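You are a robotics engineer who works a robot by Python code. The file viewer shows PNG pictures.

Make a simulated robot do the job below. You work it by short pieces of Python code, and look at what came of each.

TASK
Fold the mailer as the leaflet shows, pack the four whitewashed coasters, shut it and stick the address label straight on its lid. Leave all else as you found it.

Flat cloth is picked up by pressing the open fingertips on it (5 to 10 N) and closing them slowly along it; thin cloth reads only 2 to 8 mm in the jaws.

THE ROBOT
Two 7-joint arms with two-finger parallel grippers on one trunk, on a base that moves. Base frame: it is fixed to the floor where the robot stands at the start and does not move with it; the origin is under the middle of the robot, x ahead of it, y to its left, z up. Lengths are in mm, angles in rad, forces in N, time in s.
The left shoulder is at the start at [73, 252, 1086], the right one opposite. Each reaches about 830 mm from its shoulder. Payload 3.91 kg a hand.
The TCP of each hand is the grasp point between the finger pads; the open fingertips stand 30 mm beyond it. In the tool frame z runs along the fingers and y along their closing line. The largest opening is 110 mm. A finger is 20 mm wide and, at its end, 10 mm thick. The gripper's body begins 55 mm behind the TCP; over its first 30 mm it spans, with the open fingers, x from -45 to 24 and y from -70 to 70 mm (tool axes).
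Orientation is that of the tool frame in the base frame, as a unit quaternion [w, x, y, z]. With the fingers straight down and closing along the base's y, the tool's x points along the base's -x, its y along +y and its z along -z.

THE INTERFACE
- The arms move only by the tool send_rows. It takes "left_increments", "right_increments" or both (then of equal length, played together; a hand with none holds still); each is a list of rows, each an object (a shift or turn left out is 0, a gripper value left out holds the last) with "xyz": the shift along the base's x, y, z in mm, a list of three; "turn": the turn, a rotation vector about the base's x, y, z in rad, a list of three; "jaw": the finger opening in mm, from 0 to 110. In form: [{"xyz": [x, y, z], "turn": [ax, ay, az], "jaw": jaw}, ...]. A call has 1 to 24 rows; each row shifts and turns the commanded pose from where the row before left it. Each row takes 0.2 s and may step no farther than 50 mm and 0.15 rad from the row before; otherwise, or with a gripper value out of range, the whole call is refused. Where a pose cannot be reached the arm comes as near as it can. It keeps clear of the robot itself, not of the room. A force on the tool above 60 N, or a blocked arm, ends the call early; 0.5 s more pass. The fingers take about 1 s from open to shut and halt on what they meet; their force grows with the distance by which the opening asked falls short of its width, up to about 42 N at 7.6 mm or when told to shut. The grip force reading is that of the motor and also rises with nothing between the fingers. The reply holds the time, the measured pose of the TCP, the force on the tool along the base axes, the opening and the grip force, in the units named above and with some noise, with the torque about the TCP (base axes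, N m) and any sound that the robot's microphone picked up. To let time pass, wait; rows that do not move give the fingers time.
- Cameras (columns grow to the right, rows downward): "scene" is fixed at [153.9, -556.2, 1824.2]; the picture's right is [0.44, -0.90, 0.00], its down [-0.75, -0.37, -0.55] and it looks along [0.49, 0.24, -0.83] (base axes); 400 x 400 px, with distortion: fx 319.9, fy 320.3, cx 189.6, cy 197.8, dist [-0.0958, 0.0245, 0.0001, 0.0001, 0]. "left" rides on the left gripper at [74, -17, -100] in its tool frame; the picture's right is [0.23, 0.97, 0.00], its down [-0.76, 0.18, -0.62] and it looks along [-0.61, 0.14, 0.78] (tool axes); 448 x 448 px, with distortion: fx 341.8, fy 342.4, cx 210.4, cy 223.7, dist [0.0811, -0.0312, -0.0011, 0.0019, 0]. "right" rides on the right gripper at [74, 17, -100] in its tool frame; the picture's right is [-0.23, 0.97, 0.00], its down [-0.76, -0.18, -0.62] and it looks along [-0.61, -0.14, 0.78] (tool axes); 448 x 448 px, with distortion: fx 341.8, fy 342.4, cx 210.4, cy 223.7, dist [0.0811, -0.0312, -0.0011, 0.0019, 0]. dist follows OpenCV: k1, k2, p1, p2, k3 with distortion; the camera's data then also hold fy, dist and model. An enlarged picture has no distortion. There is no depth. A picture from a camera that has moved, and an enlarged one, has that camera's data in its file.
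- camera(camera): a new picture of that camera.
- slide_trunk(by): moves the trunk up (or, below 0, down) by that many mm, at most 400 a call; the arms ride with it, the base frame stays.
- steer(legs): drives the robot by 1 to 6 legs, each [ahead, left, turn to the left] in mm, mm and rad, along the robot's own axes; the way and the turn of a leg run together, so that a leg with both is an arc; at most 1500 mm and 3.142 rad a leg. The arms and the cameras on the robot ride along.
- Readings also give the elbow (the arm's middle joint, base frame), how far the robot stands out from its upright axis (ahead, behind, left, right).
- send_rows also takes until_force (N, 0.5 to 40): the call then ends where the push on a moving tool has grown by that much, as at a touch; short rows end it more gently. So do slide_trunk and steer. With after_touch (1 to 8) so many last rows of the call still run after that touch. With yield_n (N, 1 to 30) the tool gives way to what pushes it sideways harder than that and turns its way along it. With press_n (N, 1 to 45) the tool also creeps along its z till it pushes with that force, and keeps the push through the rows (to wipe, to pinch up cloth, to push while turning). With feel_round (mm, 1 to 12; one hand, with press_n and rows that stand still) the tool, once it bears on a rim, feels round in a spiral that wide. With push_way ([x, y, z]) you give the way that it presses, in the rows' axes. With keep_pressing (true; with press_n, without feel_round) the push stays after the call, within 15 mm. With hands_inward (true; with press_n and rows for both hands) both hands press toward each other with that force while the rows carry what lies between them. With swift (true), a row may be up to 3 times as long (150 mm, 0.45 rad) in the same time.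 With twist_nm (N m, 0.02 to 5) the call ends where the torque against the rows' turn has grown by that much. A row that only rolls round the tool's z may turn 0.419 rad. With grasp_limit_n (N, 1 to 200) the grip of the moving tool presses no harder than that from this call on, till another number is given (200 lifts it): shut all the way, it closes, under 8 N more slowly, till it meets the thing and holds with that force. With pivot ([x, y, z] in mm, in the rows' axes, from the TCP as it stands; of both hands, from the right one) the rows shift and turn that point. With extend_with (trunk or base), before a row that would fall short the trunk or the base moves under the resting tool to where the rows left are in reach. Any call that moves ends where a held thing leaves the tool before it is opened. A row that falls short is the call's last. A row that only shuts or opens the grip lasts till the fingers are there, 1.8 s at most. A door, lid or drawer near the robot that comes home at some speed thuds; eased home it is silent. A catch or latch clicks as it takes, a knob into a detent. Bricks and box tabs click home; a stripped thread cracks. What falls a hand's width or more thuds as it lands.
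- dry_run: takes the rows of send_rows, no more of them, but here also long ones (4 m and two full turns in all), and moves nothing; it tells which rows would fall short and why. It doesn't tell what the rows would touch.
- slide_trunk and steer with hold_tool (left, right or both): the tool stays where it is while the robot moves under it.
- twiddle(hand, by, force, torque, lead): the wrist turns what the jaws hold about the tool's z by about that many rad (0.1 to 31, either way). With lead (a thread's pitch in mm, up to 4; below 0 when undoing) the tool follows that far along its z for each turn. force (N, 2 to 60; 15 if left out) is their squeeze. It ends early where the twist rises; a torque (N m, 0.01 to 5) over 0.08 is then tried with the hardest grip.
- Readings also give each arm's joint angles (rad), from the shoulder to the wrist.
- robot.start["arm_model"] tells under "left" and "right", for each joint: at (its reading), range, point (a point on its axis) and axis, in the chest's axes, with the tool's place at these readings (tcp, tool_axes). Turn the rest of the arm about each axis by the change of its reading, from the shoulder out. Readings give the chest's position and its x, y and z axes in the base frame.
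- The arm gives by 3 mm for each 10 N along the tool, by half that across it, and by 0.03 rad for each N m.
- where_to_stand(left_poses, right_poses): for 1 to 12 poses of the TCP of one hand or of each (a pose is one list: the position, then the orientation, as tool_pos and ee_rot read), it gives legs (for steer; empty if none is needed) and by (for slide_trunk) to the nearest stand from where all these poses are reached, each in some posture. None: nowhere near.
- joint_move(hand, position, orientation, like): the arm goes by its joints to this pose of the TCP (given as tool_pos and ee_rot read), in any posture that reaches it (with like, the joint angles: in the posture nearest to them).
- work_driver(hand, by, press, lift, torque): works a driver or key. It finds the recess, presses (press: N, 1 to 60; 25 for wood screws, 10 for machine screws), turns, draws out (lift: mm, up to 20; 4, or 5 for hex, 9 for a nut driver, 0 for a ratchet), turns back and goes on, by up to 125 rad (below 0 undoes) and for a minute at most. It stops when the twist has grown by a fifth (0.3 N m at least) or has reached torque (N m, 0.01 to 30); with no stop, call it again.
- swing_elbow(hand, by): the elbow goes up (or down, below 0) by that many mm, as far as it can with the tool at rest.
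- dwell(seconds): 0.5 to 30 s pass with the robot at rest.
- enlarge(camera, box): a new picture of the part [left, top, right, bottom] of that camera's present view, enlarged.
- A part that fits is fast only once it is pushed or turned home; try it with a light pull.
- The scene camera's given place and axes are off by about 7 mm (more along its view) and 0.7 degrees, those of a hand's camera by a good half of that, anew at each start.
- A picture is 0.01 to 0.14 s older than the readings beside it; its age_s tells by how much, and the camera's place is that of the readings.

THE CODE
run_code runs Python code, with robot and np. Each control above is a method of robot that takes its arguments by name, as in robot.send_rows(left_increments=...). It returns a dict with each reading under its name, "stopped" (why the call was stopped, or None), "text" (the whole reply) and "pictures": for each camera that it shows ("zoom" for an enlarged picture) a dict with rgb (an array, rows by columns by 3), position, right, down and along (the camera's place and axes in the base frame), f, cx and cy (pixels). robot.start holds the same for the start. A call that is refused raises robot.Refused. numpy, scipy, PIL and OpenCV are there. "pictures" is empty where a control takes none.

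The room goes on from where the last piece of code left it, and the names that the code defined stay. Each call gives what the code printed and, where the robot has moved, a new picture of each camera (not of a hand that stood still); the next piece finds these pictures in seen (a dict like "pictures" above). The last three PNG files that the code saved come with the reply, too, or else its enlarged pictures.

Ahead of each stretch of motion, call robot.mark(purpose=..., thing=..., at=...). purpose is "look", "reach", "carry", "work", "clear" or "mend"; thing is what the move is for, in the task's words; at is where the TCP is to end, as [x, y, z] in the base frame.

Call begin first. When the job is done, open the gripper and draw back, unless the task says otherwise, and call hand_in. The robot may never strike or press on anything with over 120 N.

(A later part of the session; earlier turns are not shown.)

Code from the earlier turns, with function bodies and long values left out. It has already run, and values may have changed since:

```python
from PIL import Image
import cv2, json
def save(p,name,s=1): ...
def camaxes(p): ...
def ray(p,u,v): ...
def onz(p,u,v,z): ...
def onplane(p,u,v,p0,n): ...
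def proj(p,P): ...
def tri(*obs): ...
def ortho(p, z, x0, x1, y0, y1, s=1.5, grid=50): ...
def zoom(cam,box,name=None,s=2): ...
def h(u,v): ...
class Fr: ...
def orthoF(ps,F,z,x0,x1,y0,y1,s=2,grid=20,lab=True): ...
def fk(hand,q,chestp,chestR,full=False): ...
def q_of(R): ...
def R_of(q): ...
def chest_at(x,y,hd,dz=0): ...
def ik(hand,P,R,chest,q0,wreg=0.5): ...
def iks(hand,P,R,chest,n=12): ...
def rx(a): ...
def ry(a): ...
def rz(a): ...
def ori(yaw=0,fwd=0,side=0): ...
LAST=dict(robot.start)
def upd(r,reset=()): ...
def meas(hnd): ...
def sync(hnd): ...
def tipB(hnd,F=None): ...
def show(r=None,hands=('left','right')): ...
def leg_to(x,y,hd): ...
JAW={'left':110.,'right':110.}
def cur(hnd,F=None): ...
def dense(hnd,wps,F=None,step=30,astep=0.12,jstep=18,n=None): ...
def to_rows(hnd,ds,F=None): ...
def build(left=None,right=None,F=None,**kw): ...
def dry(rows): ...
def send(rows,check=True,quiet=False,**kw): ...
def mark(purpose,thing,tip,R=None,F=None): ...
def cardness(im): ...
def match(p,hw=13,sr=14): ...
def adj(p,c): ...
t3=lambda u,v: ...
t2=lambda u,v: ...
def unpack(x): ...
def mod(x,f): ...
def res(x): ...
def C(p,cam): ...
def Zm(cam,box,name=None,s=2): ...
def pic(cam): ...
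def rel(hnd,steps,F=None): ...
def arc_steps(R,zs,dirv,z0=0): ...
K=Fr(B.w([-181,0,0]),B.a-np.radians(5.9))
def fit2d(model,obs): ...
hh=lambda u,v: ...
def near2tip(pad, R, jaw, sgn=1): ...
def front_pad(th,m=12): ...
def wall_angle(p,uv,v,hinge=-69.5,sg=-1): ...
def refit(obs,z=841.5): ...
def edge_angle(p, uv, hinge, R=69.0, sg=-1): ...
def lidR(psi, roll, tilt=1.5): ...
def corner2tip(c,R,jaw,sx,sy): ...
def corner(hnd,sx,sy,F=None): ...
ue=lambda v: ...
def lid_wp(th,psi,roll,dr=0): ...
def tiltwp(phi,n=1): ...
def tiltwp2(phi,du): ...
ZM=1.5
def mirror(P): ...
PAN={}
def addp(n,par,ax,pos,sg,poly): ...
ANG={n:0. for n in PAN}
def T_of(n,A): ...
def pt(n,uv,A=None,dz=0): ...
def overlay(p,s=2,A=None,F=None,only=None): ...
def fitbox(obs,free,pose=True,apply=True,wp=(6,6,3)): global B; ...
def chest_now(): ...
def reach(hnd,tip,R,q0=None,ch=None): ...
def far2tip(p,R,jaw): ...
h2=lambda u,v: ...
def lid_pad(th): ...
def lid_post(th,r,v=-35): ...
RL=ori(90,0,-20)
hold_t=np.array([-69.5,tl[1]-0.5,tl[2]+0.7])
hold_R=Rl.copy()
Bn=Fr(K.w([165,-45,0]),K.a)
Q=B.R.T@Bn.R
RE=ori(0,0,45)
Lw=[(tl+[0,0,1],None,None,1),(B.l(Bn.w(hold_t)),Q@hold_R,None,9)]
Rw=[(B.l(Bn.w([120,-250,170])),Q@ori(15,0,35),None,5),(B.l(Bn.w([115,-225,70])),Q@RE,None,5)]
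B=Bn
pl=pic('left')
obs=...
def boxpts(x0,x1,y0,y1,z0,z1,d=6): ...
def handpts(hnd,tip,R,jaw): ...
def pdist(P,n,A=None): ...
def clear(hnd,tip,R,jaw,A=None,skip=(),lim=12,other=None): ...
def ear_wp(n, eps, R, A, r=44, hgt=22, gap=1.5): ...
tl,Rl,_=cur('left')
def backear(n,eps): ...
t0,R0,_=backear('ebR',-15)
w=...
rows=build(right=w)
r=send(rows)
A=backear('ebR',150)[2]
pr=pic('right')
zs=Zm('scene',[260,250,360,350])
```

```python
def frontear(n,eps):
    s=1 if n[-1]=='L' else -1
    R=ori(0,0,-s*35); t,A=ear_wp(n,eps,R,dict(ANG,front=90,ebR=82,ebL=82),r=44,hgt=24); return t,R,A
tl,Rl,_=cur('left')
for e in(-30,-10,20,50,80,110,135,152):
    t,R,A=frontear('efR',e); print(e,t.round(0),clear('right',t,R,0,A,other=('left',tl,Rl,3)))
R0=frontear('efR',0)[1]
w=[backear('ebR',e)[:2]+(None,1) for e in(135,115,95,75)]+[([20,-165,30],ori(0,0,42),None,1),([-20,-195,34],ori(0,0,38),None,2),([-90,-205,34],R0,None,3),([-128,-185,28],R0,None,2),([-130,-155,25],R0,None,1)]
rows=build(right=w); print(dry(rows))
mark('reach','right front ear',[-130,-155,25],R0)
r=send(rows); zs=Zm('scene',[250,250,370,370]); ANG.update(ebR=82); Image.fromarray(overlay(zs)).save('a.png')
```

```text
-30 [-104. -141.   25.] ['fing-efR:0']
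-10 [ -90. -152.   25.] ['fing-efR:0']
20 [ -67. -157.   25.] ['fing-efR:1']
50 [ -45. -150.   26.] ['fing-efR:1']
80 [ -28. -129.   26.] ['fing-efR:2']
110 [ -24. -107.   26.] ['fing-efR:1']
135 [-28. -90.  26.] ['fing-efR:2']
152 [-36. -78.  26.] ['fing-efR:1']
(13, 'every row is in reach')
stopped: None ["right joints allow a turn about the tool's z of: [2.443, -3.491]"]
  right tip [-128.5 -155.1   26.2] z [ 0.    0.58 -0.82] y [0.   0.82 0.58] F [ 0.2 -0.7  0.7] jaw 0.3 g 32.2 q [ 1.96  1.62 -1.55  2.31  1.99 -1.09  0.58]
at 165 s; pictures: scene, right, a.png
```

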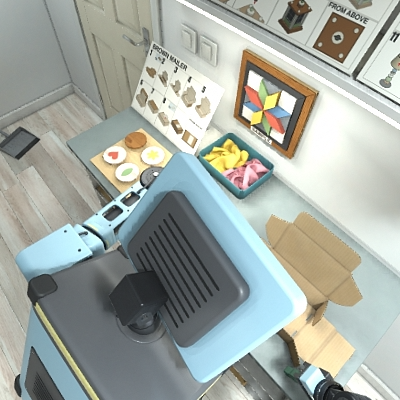

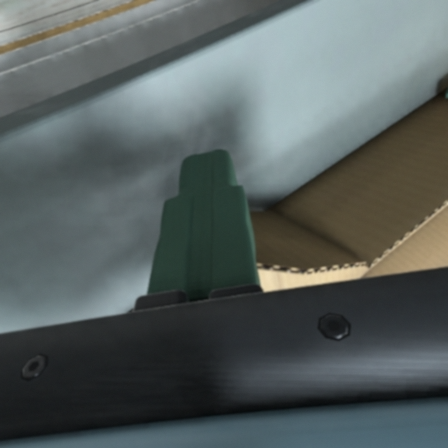

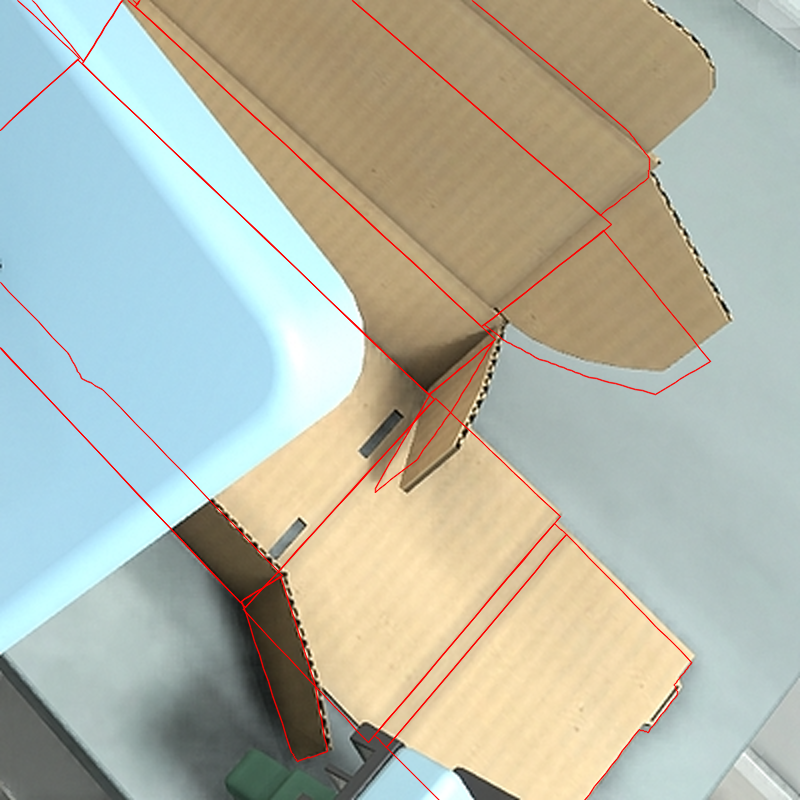

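```python
obs=[('innR',(63.5,-257.3),zs,hh(694,658)),('floor',(51,-107.2),zs,hh(400,412)),('floor',(22,-107.2),zs,hh(363,455)),('floor',(-22,-107.2),zs,hh(303,521)),('dustR',(245.5,-162.5),zs,hh(732,320)),('dustR',(197.5,-162.5),zs,hh(666,371)),('lid',(273.4,-103),zs,hh(659,162)),('back',(138,-110.5),zs,hh(505,321)),
('ebR',(120.5,-175.5),zs,hh(459,447)),('ebR',(76.5,-175.5),zs,hh(405,490)),('efR',(-120.5,-175.5),zs,hh(326,749)),('front',(-138.8,-110.5),zs,hh(282,573))]
fitbox(obs,['back','lid','ebR','efR'],wp=(1,1,0.3))
```

```text
shift [0.7 1.  0.2] {'back': np.float64(71.0), 'lid': np.float64(8.2), 'ebR': np.float64(73.8), 'efR': np.float64(-30.9)} res [[-1.4, -0.0], [-0.8, 0.0], [-1.4, -0.5], [-1.1, -0.8], [4.6, -2.3], [5.5, -5.0], [-4.5, 6.0], [0.5, 0.7], [-1.6, 1.6], [-0.3, 1.3], [-0.1, -0.4], [0.2, -0.3]]
at 165 s; pictures: none, as the robot has not moved
```

```python
w=[([-118,-150,25],R0,None,1)]+[frontear('efR',e)[:2]+(None,1) for e in(-22,-8,8,24,40,56,72,88,104,119,133,145,153,158)]+[(None,None,None,4)]
mark('work','fold the right front ear in',*frontear('efR',158)[:2])
r=send(build(right=w)); print(B.R.T@np.array(LAST['right_mean force'])); show(None,['left'])
A=dict(ANG,efR=158); pr=pic('right'); zs=Zm('scene',[250,280,340,370]); Image.fromarray(np.hstack([overlay(pr,A=A),cv2.resize(overlay(zs,A=A),(896,896))])).save('a.png')
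```

```text
stopped: None ["right joints allow a turn about the tool's z of: [2.269, -3.84]"]
  right tip [-42.9 -75.   24.3] z [ 0.    0.57 -0.82] y [-0.    0.82  0.57] F [ 0.4 -0.9  0.5] jaw 0.3 g 32.4 q [ 2.    1.22 -1.55  2.11  1.91 -1.05  0.79]
[ 0.55 -0.66 -0.04]
  left tip [-71.   59.3   6.4] z [ 0.   -0.34 -0.94] y [-1. -0. -0.] F [-0.3  0.9  8.5] jaw 2.6 g 42.2 q [ 1.98  0.27 -1.51  1.92 -1.7   1.29  0.05]
at 169 s; pictures: scene, right, a.png
```

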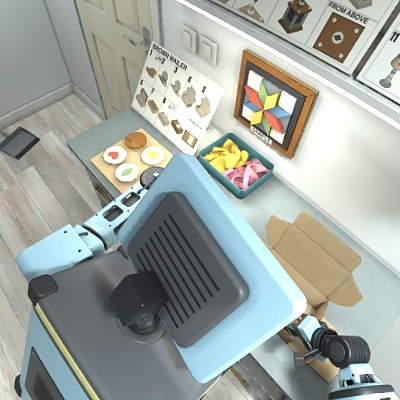

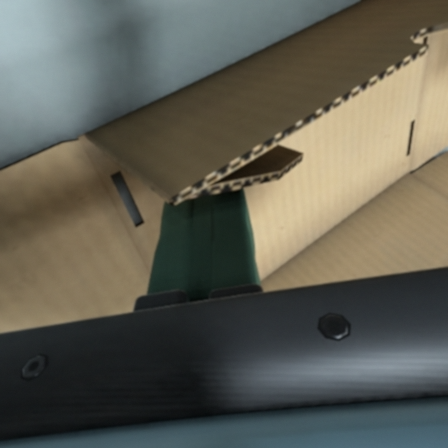

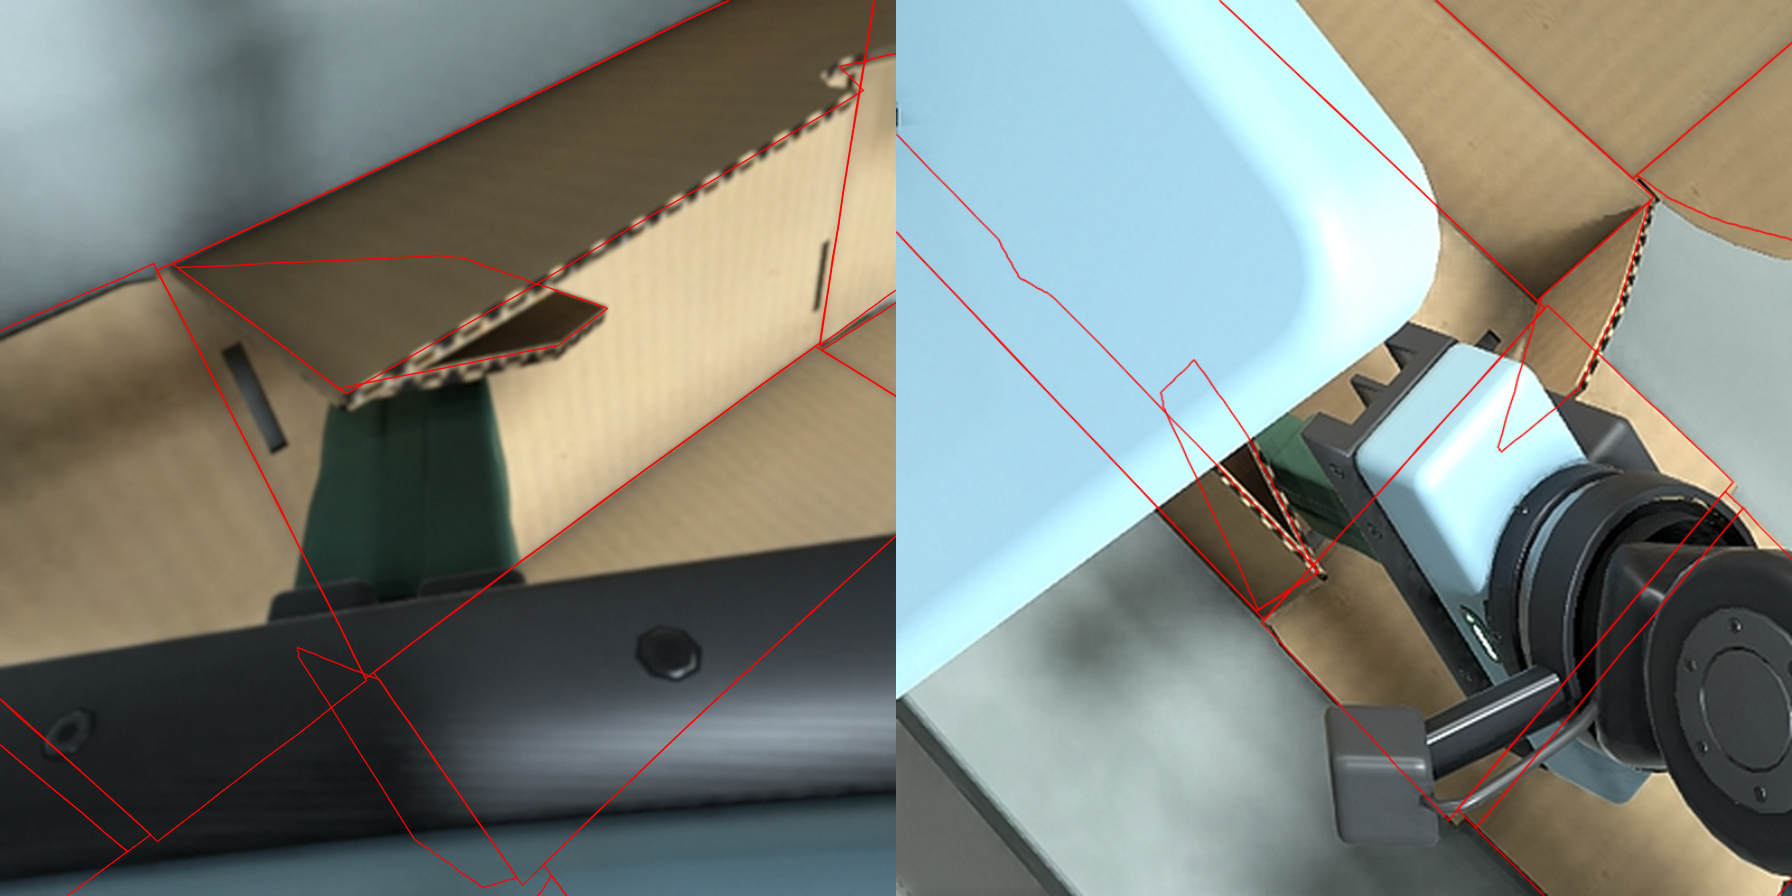

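```python
RV=ori(0,0,0)
w=[frontear('efR',e)[:2]+(None,1) for e in(164,168)]+[(None,None,None,3)]
r=send(build(right=w),quiet=True)
w=[frontear('efR',e)[:2]+(None,1) for e in(150,128,105,85)]+[([-24,-142,55],ori(0,0,28),None,1),([-10,-140,90],ori(0,0,20),10,2),([38,-120,100],RV,44,4)]
mark('reach','right back ear',[40,-118,40],RV)
r=send(build(right=w))
ANG.update(efR=86); pr=pic('right'); zs=Zm('scene',[250,270,350,370]); Image.fromarray(np.hstack([overlay(pr),cv2.resize(overlay(zs),(896,896))])).save('a.png')
```

```text
stopped: None ["right joints allow a turn about the tool's z of: [2.094, -3.84]"]
  right tip [  37.3 -122.    98.7] z [-0. -0. -1.] y [ 0.  1. -0.] F [ 0.9 -0.1  0.2] jaw 44.5 g 0.0 q [ 2.26  0.86 -1.55  1.79  1.7  -1.68  0.97]
at 173 s; pictures: scene, right, a.png
```

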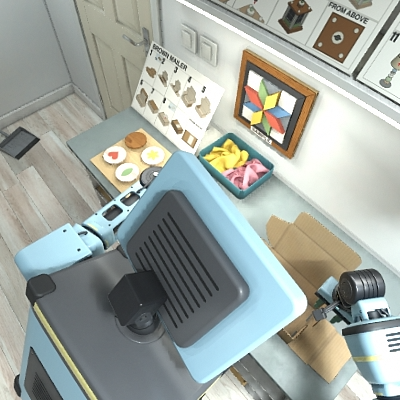

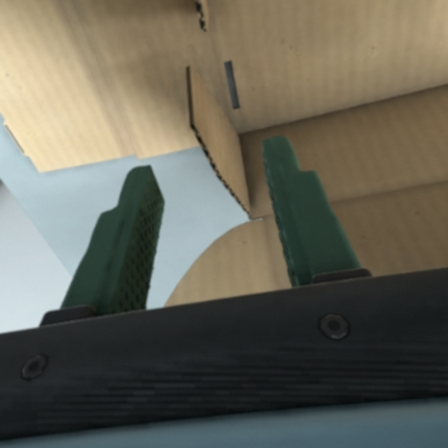

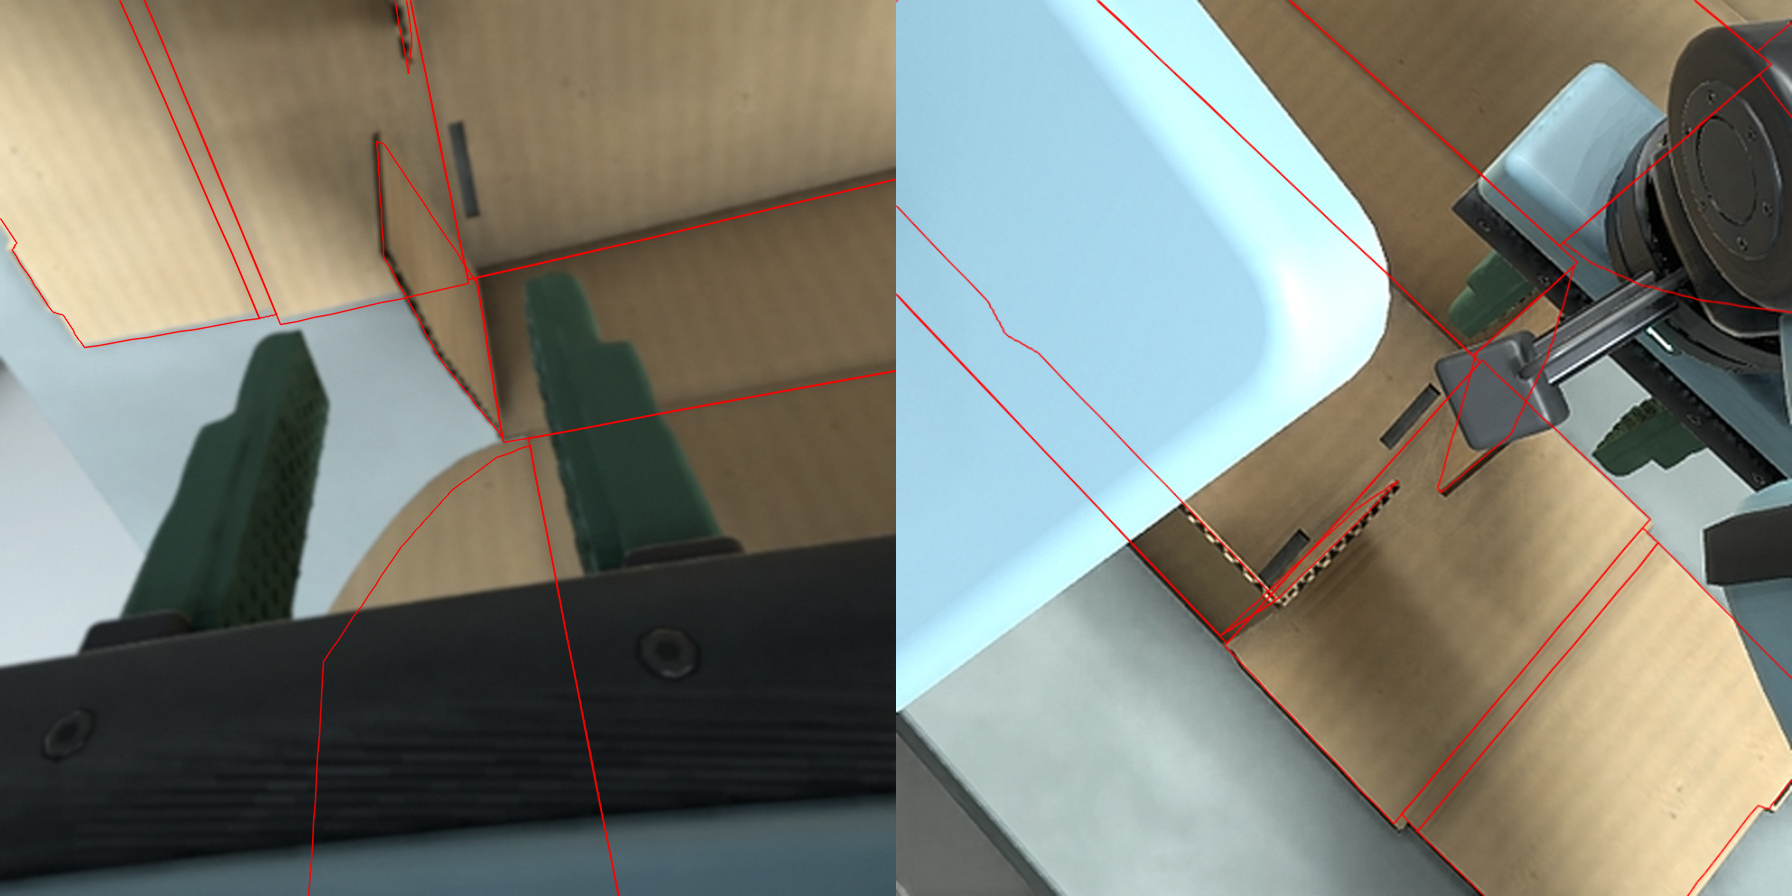

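```python
t0=np.array([38,-111.,38]); HB=np.array([69.5,0,1.5])
r=send(build(right=[([38,-117,60],RV,36,2),([38,-116,38],RV,26,2),(t0,RV,0,3),(None,None,None,2)]),grasp_limit_n=15)
mark('work','draw the mailer back wall upright',HB+ry(-19)@(t0-HB),ry(-19)@RV)
r=send(build(right=[(HB+ry(-a)@(t0-HB),ry(-a)@RV,None,1) for a in(4,9,14,18,20)]+[(None,None,None,2)])); show(None,['left'])
ANG.update(back=91,ebR=90); pr=pic('right'); zs=Zm('scene',[250,250,370,370]); Image.fromarray(np.hstack([overlay(pr),cv2.resize(overlay(zs),(896,896))])).save('a.png')
```

```text
stopped: None ["right joints allow a turn about the tool's z of: [1.92, -3.84]"]
  right tip [  38.9 -110.    40.2] z [ 0. -0. -1.] y [-0.  1. -0.] F [ 0.1 -0.1 -0.6] jaw 11.8 g 0.1 q [ 2.22  0.84 -1.64  1.82  1.64 -1.57  1.  ]
stopped: None ["right joints allow a turn about the tool's z of: [1.745, -4.189]"]
  right tip [  26.9 -108.6   27.1] z [ 0.35  0.   -0.94] y [-0.01  1.    0.  ] F [-2.6  0.3  8. ] jaw 2.5 g 18.1 q [ 2.18  0.99 -1.66  2.17  1.25 -1.4   1.23]
  left tip [-70.   60.8   7.7] z [ 0.01 -0.34 -0.94] y [-1.   -0.01 -0.  ] F [ 0.9 -0.9  6.7] jaw 2.6 g 41.9 q [ 1.99  0.27 -1.51  1.92 -1.7   1.29  0.05]
at 177 s; pictures: scene, right, a.png
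```

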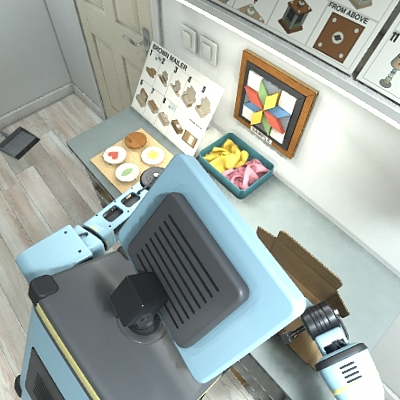

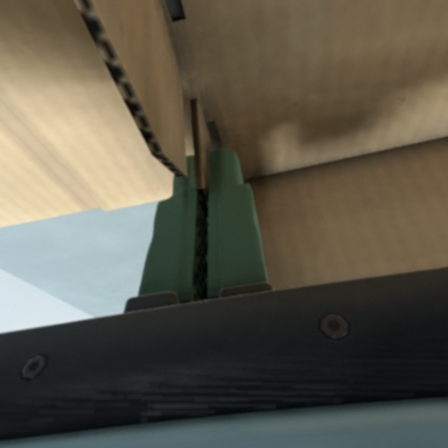

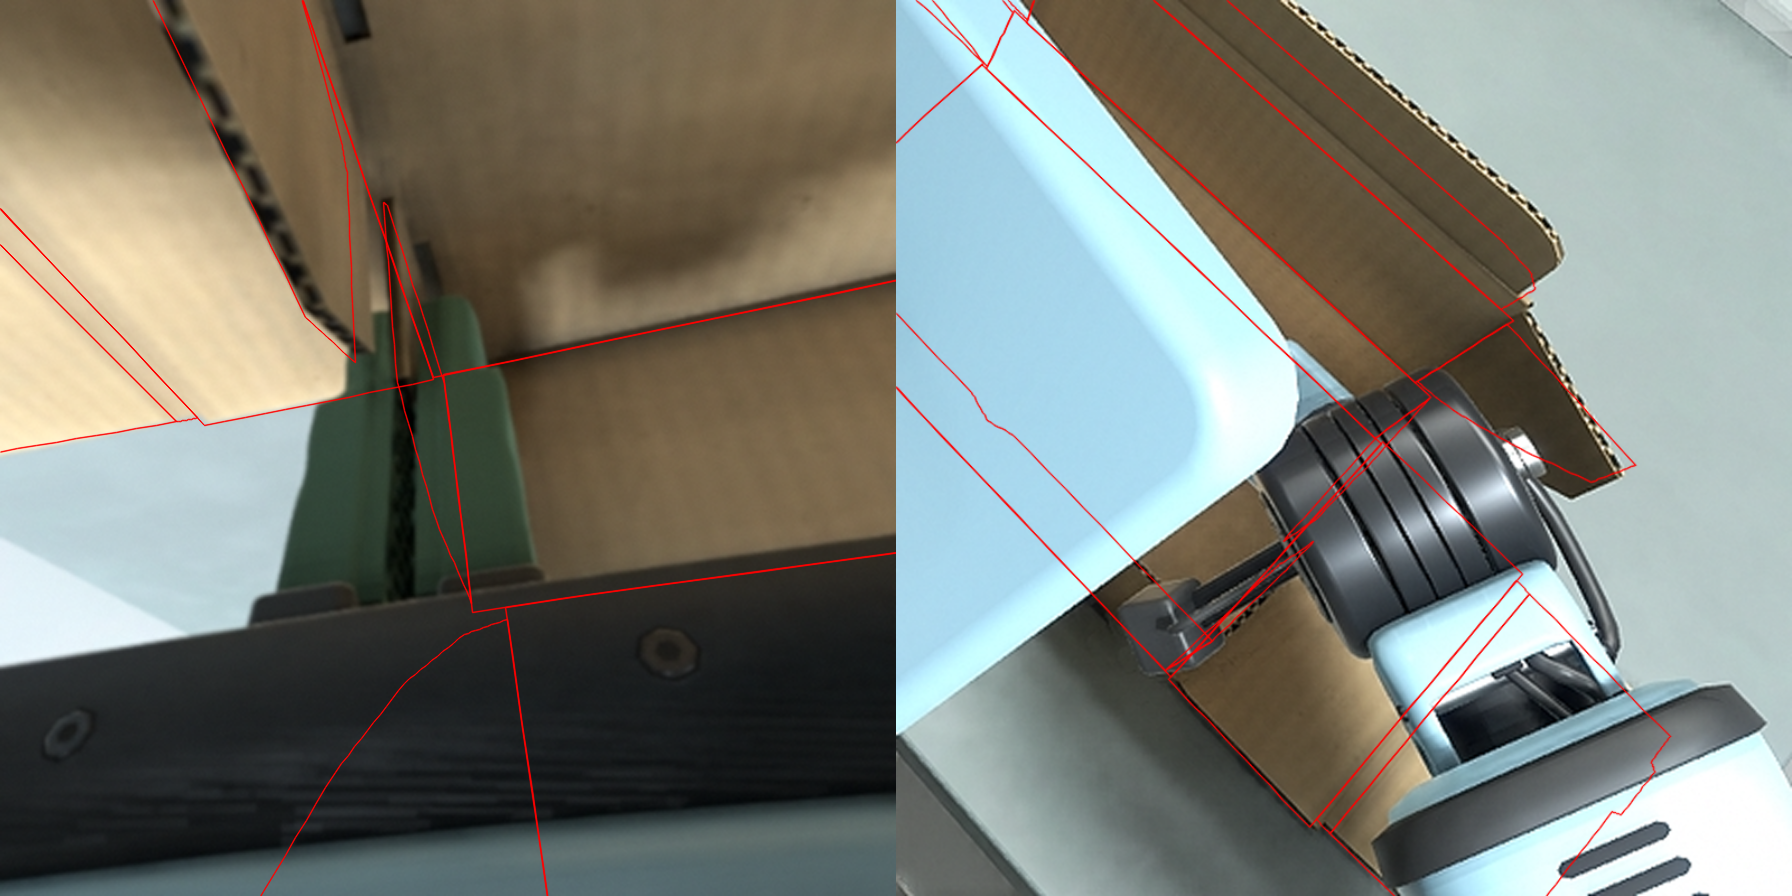

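```python
RG=ori(0,27)
def jaw(hnd,w,**kw):
    r=upd(robot.send_rows(**{hnd+'_increments':[{'jaw':w}]},**kw)); JAW[hnd]=w; return r
mark('reach','both right ears',[12,-111,22],RG)
jaw('right',17)
r=send(build(right=[([20,-111.5,30],ori(0,24),None,1),([13,-111.5,26],RG,None,2)]),quiet=True)
r=jaw('right',0,grasp_limit_n=10); show(r,['right'])
ANG.update(back=84,ebR=90,efR=90); pr=pic('right'); zs=Zm('scene',[250,250,370,370]); Image.fromarray(np.hstack([overlay(pr),cv2.resize(overlay(zs),(896,896))])).save('a.png')
```

```text
stopped: None ["right joints allow a turn about the tool's z of: [1.745, -4.538]"]
  right tip [  12.6 -111.8   23.5] z [ 0.45 -0.   -0.89] y [0. 1. 0.] F [-0.2  0.7  1.7] jaw 2.6 g 19.9 q [ 2.15  1.04 -1.66  2.3   1.08 -1.39  1.34]
at 181 s; pictures: scene, right, a.png
```

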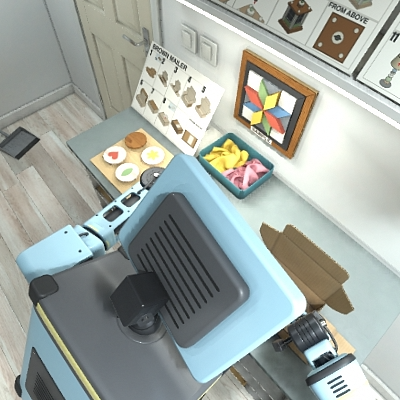

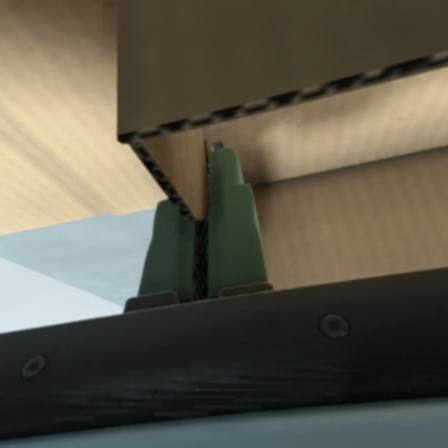

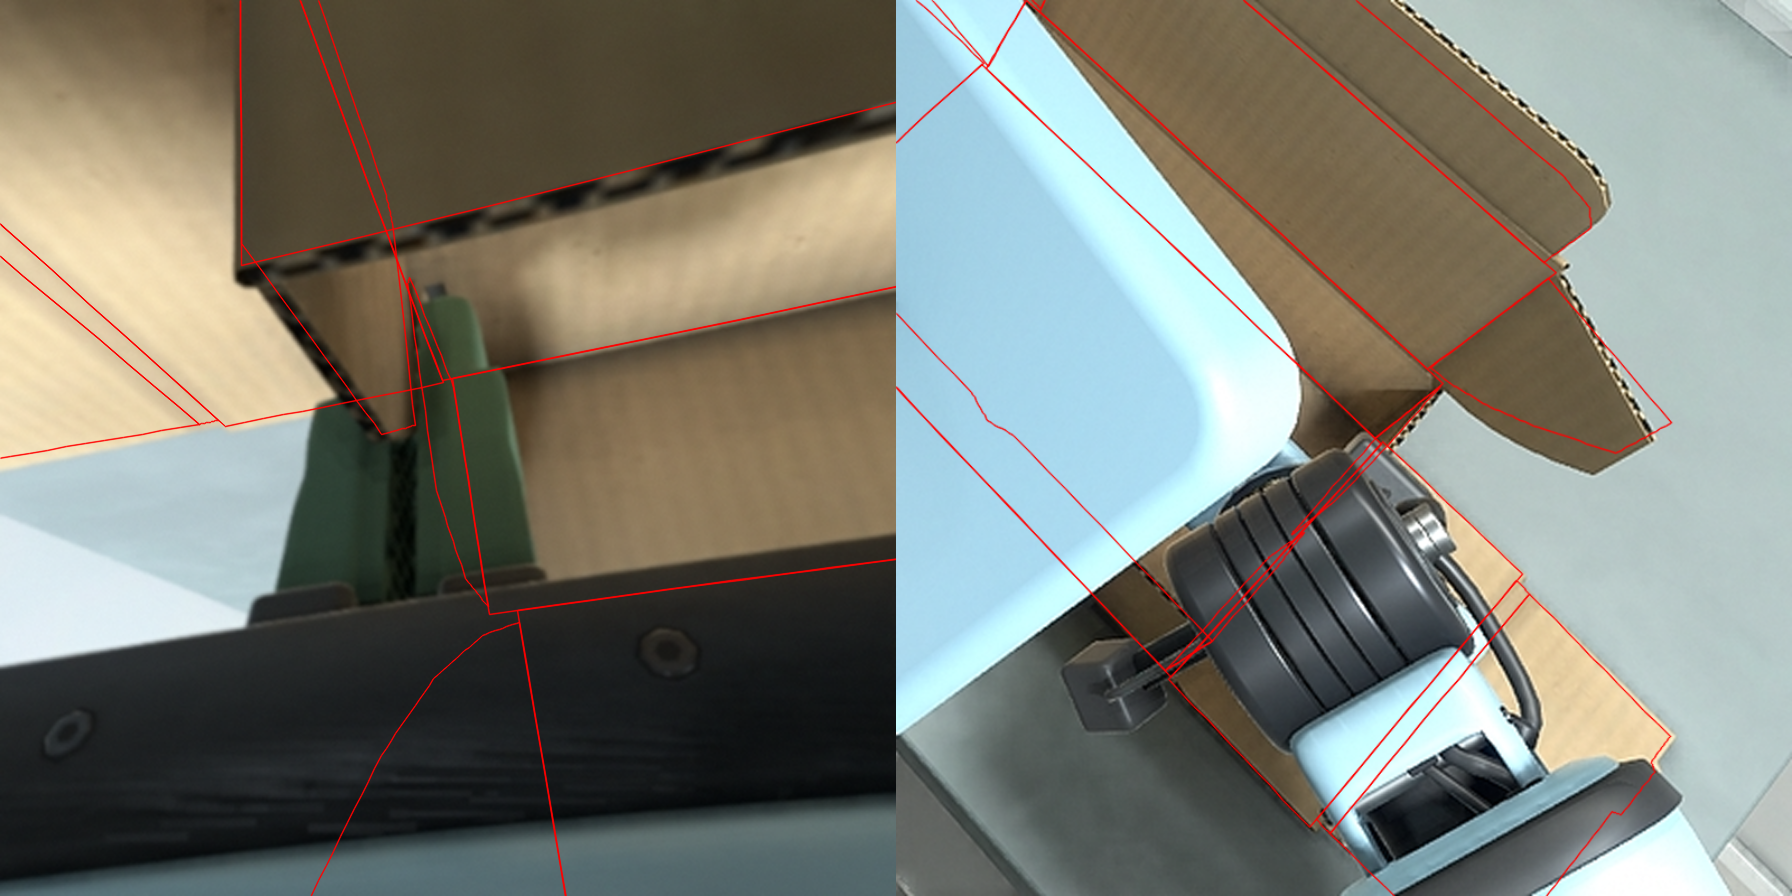

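```python
mark('work','hold both right ears, walls square',[10,-111.5,15],RG)
r=send(rel('right',[[-0.8,0,-3],[-0.8,0,-3],[-0.6,0,-2.5],[0,0,-1.5],[0,0,0],[0,0,0]])); print(B.R.T@np.array(LAST['right_mean force']))
r=jaw('right',0,grasp_limit_n=200); show(r)
ANG.update(back=90,dustR=13); pr=pic('right'); zs=Zm('scene',[240,215,380,365]); Image.fromarray(np.hstack([overlay(pr),cv2.resize(overlay(zs),(896,896))])).save('a.png')
```

```text
stopped: None ["right joints allow a turn about the tool's z of: [1.745, -4.538]"]
  right tip [  12.8 -111.2   22.2] z [ 0.46  0.   -0.89] y [-0.  1.  0.] F [ 0.6  0.4 18.4] jaw 2.7 g 20.1 q [ 2.14  1.05 -1.66  2.31  1.06 -1.38  1.35]
[ 0.35 -0.   19.09]
stopped: None ["right joints allow a turn about the tool's z of: [1.745, -4.538]"]
  left tip [-70.   60.9   7.7] z [-0.01 -0.34 -0.94] y [-1.   -0.    0.01] F [ 2.1 -0.5  7.1] jaw 2.6 g 42.0 q [ 1.98  0.27 -1.5   1.9  -1.69  1.29  0.04]
  right tip [  12.7 -111.3   22. ] z [ 0.46  0.   -0.89] y [-0.  1.  0.] F [ 0.   0.4 17.6] jaw 2.6 g 19.9 q [ 2.14  1.05 -1.66  2.31  1.06 -1.38  1.35]
at 182 s; pictures: scene, a.png
```

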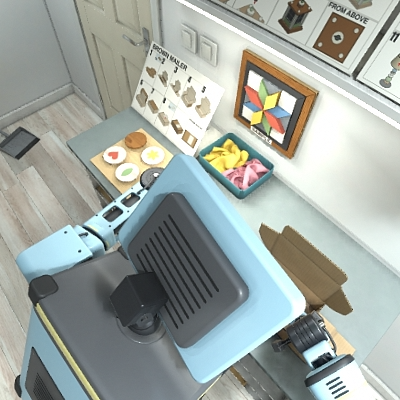

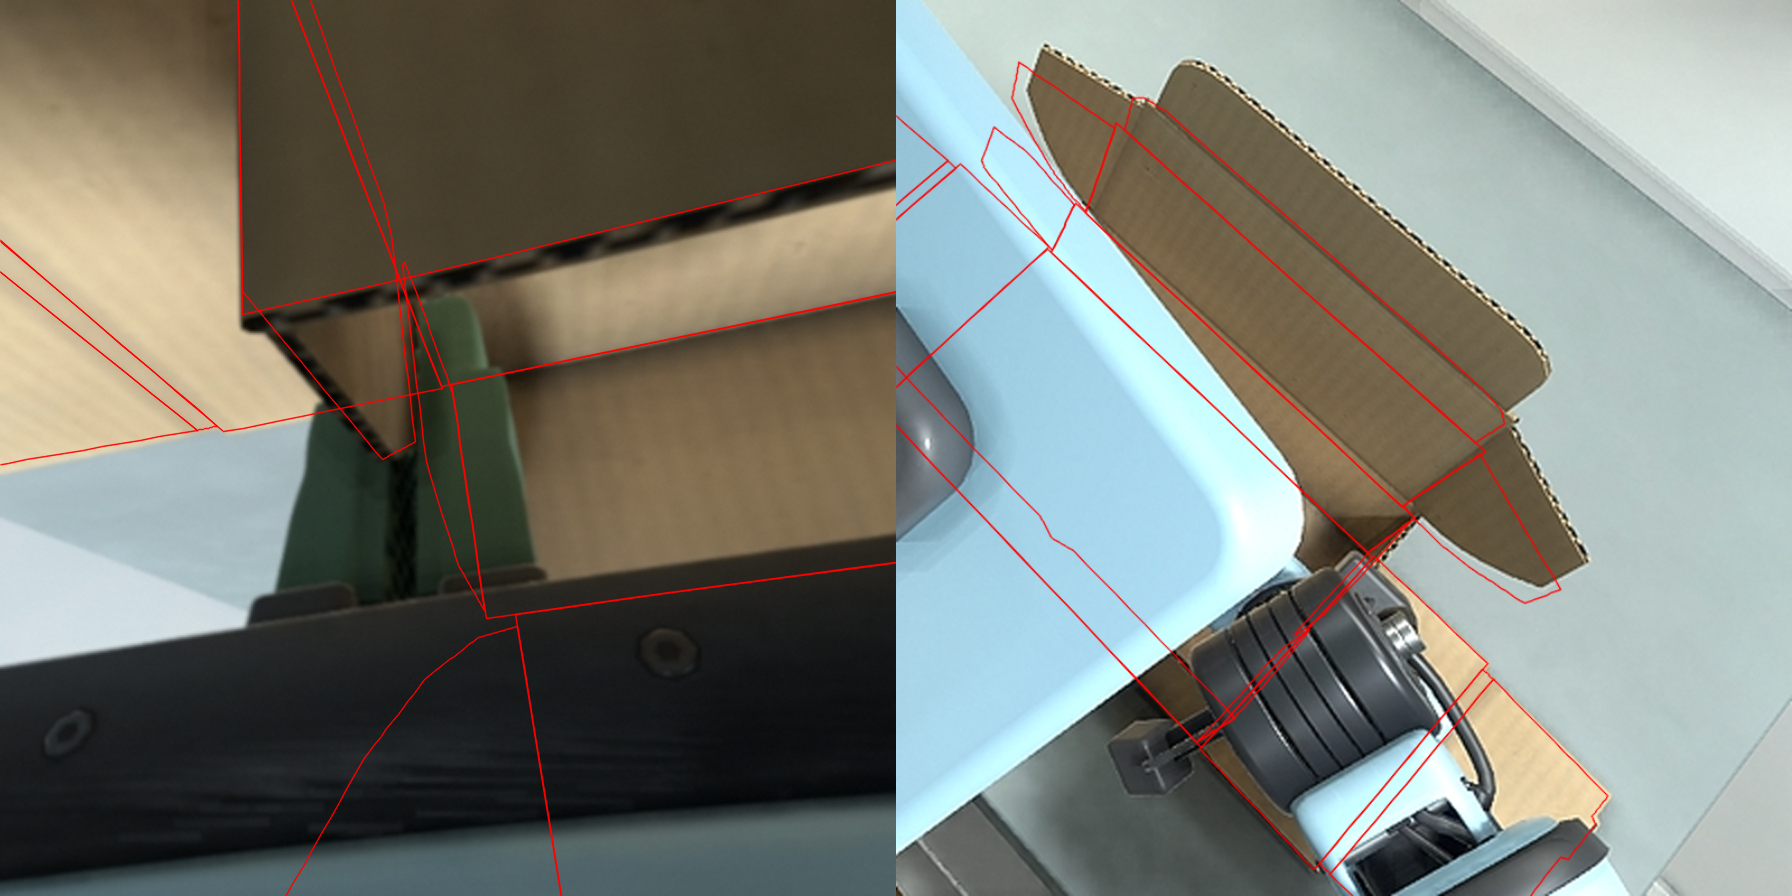

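```python
tr,Rr,_=cur('right'); PV=np.array([-10,tr[1],53.])
w=[(PV+ry(a)@(tr-PV)+[0,0,dz],ry(a)@Rr,None,1) for a,dz in((4,1),(8,2),(12,3))]+[(None,None,None,3)]
r=send(build(right=w),grasp_limit_n=200); print(B.R.T@np.array(LAST['right_mean force']))
pr=pic('right'); zs=Zm('scene',[240,215,380,365]); Image.fromarray(np.hstack([overlay(pr),cv2.resize(overlay(zs),(896,896))])).save('a.png')
```

```text
stopped: None ["right joints allow a turn about the tool's z of: [1.745, -4.189]"]
  right tip [   6.7 -111.2   16.9] z [ 0.28  0.   -0.96] y [0. 1. 0.] F [ 2.6 -0.1  9. ] jaw 2.5 g 42.0 q [ 2.15  1.   -1.64  2.18  1.3  -1.43  1.23]
[2.28 0.21 9.01]
at 184 s; pictures: scene, right, a.png
```

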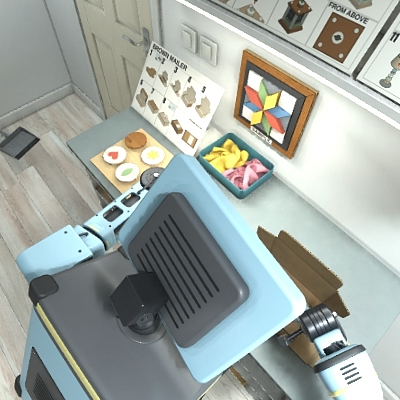

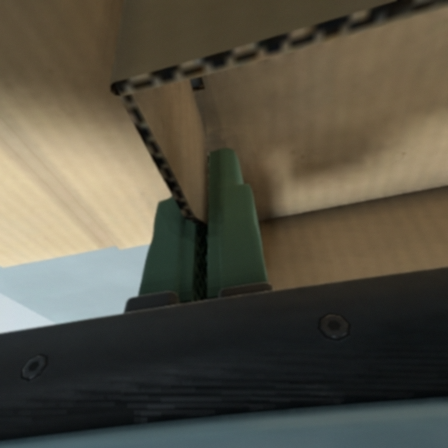

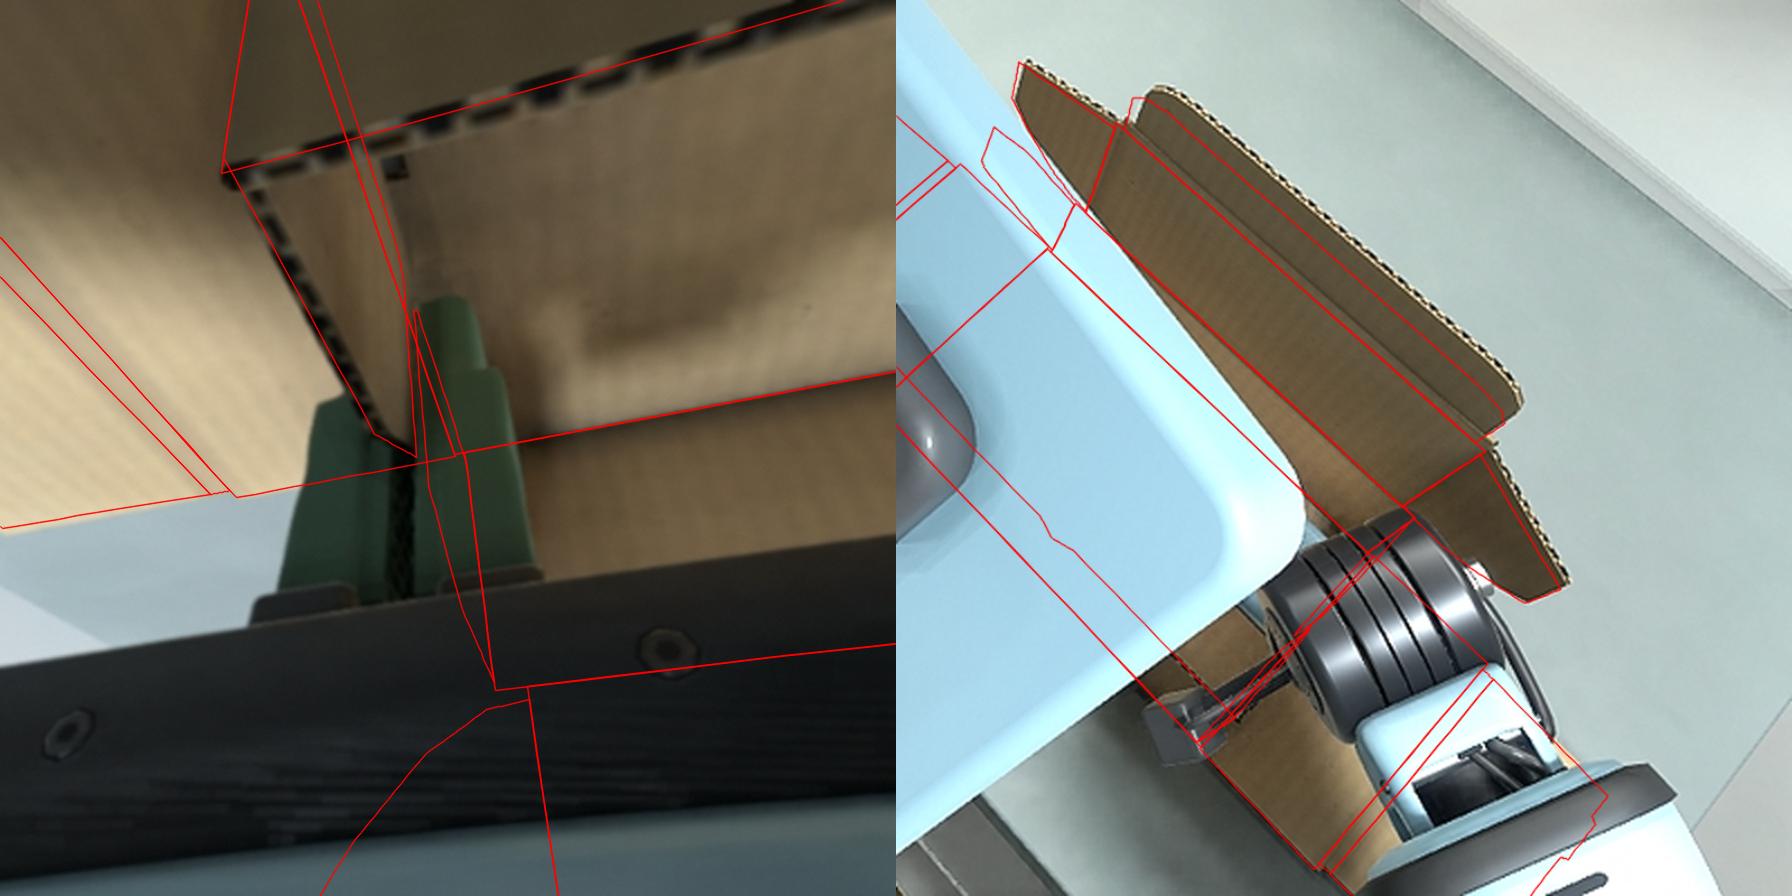

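```python
ANG.update(front=90,back=90,lid=7,ebR=90,efR=90)
def backear(n,eps):
    s=1 if n[-1]=='L' else -1
    R=ori(0,float(np.interp(eps,[45,130],[0,18])),-s*float(np.interp(eps,[45,110],[52,42])))
    t,A=ear_wp(n,eps,R,dict(ANG,efL=86),hgt=24); return t,R,A
def frontear(n,eps):
    s=1 if n[-1]=='L' else -1
    R=ori(0,0,-s*35); t,A=ear_wp(n,eps,R,dict(ANG),r=44,hgt=24); return t,R,A
tr,Rr,_=cur('right')
for f,n in((frontear,'efL'),(backear,'ebL')):
    for e in(-20,10,45,70,90,110,135,168):
        t,R,A=f(n,e); print(n,e,t.round(0),clear('left',t,R,0,A,other=('right',tr,Rr,3)),reach('left',t,R,[2.1,0.8,-1.6,1.9,-1.2,1.1,-2])[0])
```

```text
efL -20 [-97. 147.  25.] ['fing-efL:0'] [ 1.84  0.71 -1.38  2.25 -1.67  1.1  -1.66]
efL 10 [-74. 156.  25.] ['fing-efL:2'] [ 1.85  0.72 -1.37  2.17 -1.62  1.1  -1.76]
efL 45 [-49. 152.  26.] ['fing-efL:1'] [ 1.86  0.68 -1.37  2.08 -1.58  1.1  -1.83]
efL 70 [-32. 137.  26.] ['fing-efL:1'] [ 1.87  0.62 -1.38  2.   -1.58  1.1  -1.85]
efL 90 [-26. 120.  26.] ['fing-efL:1'] [ 1.88  0.57 -1.39  1.95 -1.58  1.1  -1.84]
efL 110 [-24. 107.  26.] ['fing-efL:1'] [ 1.89  0.53 -1.4   1.93 -1.59  1.09 -1.82]
efL 135 [-28.  90.  26.] ['fing-efL:2'] [ 1.9   0.48 -1.42  1.92 -1.61  1.09 -1.78]
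efL 168 [-48.  70.  26.] ['fing-front:12', 'fing-efL:2'] [ 1.91  0.44 -1.44  1.96 -1.66  1.08 -1.68]
ebL -20 [ 97. 147.  25.] ['fing-ebL:0'] [ 1.65  0.5  -1.07  1.46 -1.35  1.13 -2.44]
ebL 10 [ 74. 156.  25.] ['fing-ebL:2'] [ 1.63  0.56 -1.07  1.58 -1.36  1.1  -2.39]
ebL 45 [ 48. 151.  26.] ['fing-ebL:2'] [ 1.61  0.61 -1.1   1.7  -1.39  1.06 -2.31]
ebL 70 [ 32. 137.  26.] ['fing-ebL:1'] [ 1.71  0.65 -1.25  1.84 -1.54  0.93 -2.08]
ebL 90 [ 26. 120.  26.] ['fing-ebL:1'] [ 1.79  0.62 -1.34  1.92 -1.71  0.89 -1.88]
ebL 110 [ 25. 105.  26.] ['fing-ebL:1'] [ 1.83  0.57 -1.39  1.96 -1.88  0.92 -1.7 ]
ebL 135 [30. 88. 26.] ['fing-efL:11', 'fing-ebL:2'] [ 1.83  0.53 -1.41  1.97 -2.03  0.92 -1.57]
ebL 168 [49. 70. 26.] ['fing-back:11', 'fing-ebL:2', 'body-dustL:0'] [ 1.86  0.46 -1.43  1.87 -2.    0.9  -1.59]
at 184 s; pictures: none, as the robot has not moved
```

```python
def backear(n,eps):
    s=1 if n[-1]=='L' else -1
    R=ori(0,float(np.interp(eps,[45,130,168],[0,18,27])),-s*float(np.interp(eps,[45,110],[52,42])))
    t,A=ear_wp(n,eps,R,dict(ANG,efL=86),hgt=24); return t,R,A
for e in(135,150,168):
    t,R,A=backear('ebL',e); print(e,clear('left',t,R,0,A))
mark('clear','mailer front wall',[-76,90,90],RL)
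r=jaw('left',24)
tl,Rl,_=cur('left'); R0=frontear('efL',0)[1]; o=np.array([0,0,3.])
w=[(tl+[0,14,42],None,None,1),(tl+[0,27,82],None,None,1),(np.array([-100,115,100]),ori(65,0,-24),8,4),(np.array([-130,150,65]),ori(25,0,-30),0,6),(np.array([-122,153,28])+o,R0,0,4)]
mark('reach','left front ear',[-122,153,28],R0)
r=send(build(left=w)); show(None,['right'])
pl=pic('left'); Image.fromarray(overlay(pl)).save('a.png')
```

```text
135 ['fing-efL:10', 'fing-ebL:2']
150 ['fing-efL:12', 'fing-ebL:1']
168 ['fing-back:11', 'fing-ebL:2', 'body-efL:12']
stopped: None ["left joints allow a turn about the tool's z of: [1.396, -4.712]"]
  left tip [-120.6  153.6   26.8] z [ 0.01 -0.57 -0.82] y [ 0.    0.82 -0.57] F [ 0.7 -0.   0.6] jaw 0.0 g 32.3 q [ 1.84  0.74 -1.38  2.33 -1.71  1.1  -1.6 ]
  right tip [   6.  -111.7   16.7] z [ 0.27 -0.   -0.96] y [0.01 1.   0.  ] F [ 0.4 -1.1 10.1] jaw 2.5 g 41.7 q [ 2.15  1.   -1.64  2.18  1.31 -1.44  1.23]
at 188 s; pictures: scene, left, a.png
```

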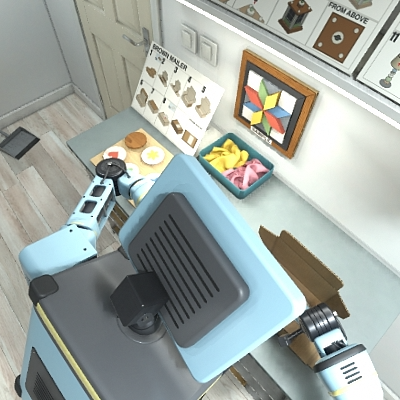

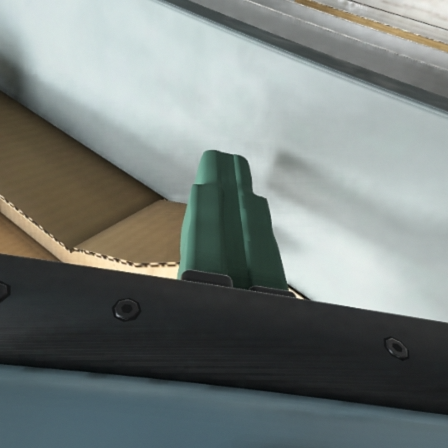

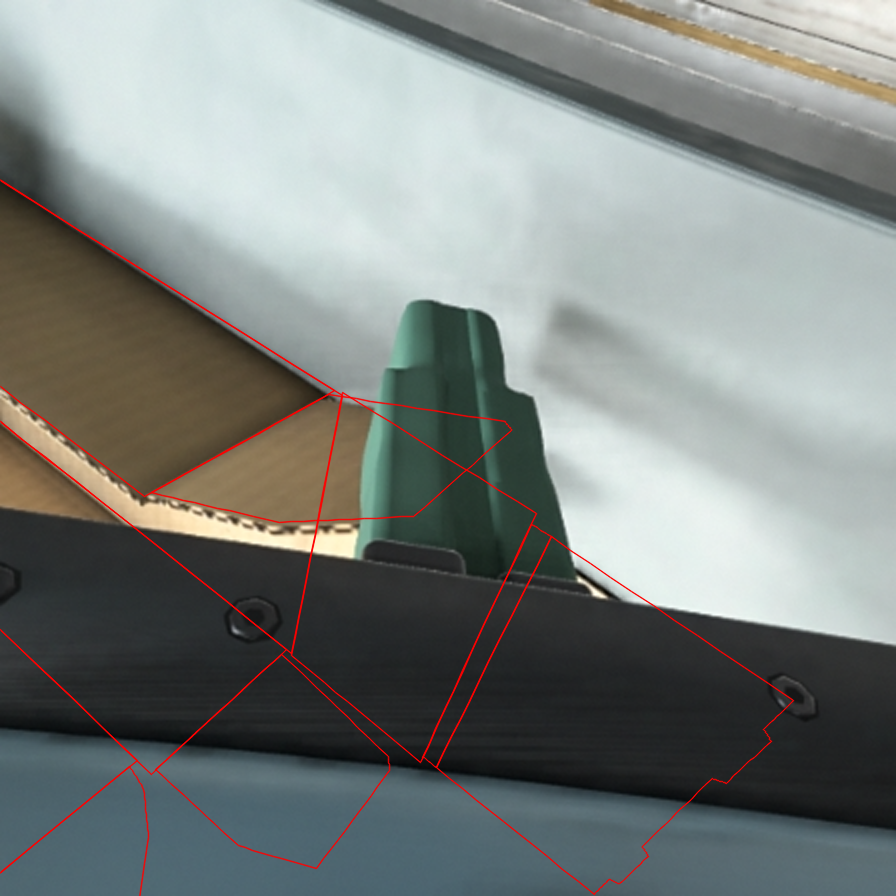

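```python
w=[([-108,152,25],R0,None,1)]+[frontear('efL',e)[:2]+(None,1) for e in(-15,0,16,32,48,64,80,96,112,127,141,153,163,170)]+[(None,None,None,3)]
mark('work','fold the left front ear in',*frontear('efL',170)[:2])
r=send(build(left=w)); show(None,['right'])
pl=pic('left'); im1=overlay(pl,A=dict(ANG,efL=170))
t0,Rb,_=backear('ebL',-10)
w=[frontear('efL',e)[:2]+(None,1) for e in(152,130,108,86)]+[([-18,160,28],ori(0,0,-41),None,1),([20,195,30],ori(0,0,-47),None,2),([85,203,30],Rb,None,2),([108,185,27],Rb,None,1),([108,156,25],Rb,None,1)]
mark('reach','left back ear',[108,156,25],Rb)
r=send(build(left=w)); ANG['efL']=86
pl=pic('left'); Image.fromarray(np.hstack([im1,overlay(pl)])).save('a.png')
```

```text
stopped: None ["left joints allow a turn about the tool's z of: [1.222, -4.712]"]
  left tip [-48.   68.9  24.1] z [-0.   -0.58 -0.82] y [ 0.    0.82 -0.58] F [0.9 0.  0.2] jaw 0.0 g 32.3 q [ 1.86  0.44 -1.41  1.95 -1.69  1.09 -1.7 ]
  right tip [   5.3 -112.3   15.3] z [ 0.27 -0.   -0.96] y [0.01 1.   0.  ] F [ 0.8 -1.3 10.3] jaw 2.5 g 41.8 q [ 2.13  1.   -1.65  2.17  1.3  -1.42  1.23]
stopped: None ["left joints allow a turn about the tool's z of: [0.524, -6.283]"]
  left tip [107.1 156.9  24.7] z [-0.   -0.78 -0.62] y [ 0.    0.62 -0.78] F [-0.   0.1 -0.6] jaw 0.0 g 32.6 q [ 1.71  0.52 -1.19  1.4  -1.24  1.07 -2.52]
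at 194 s; pictures: scene, left, a.png
```

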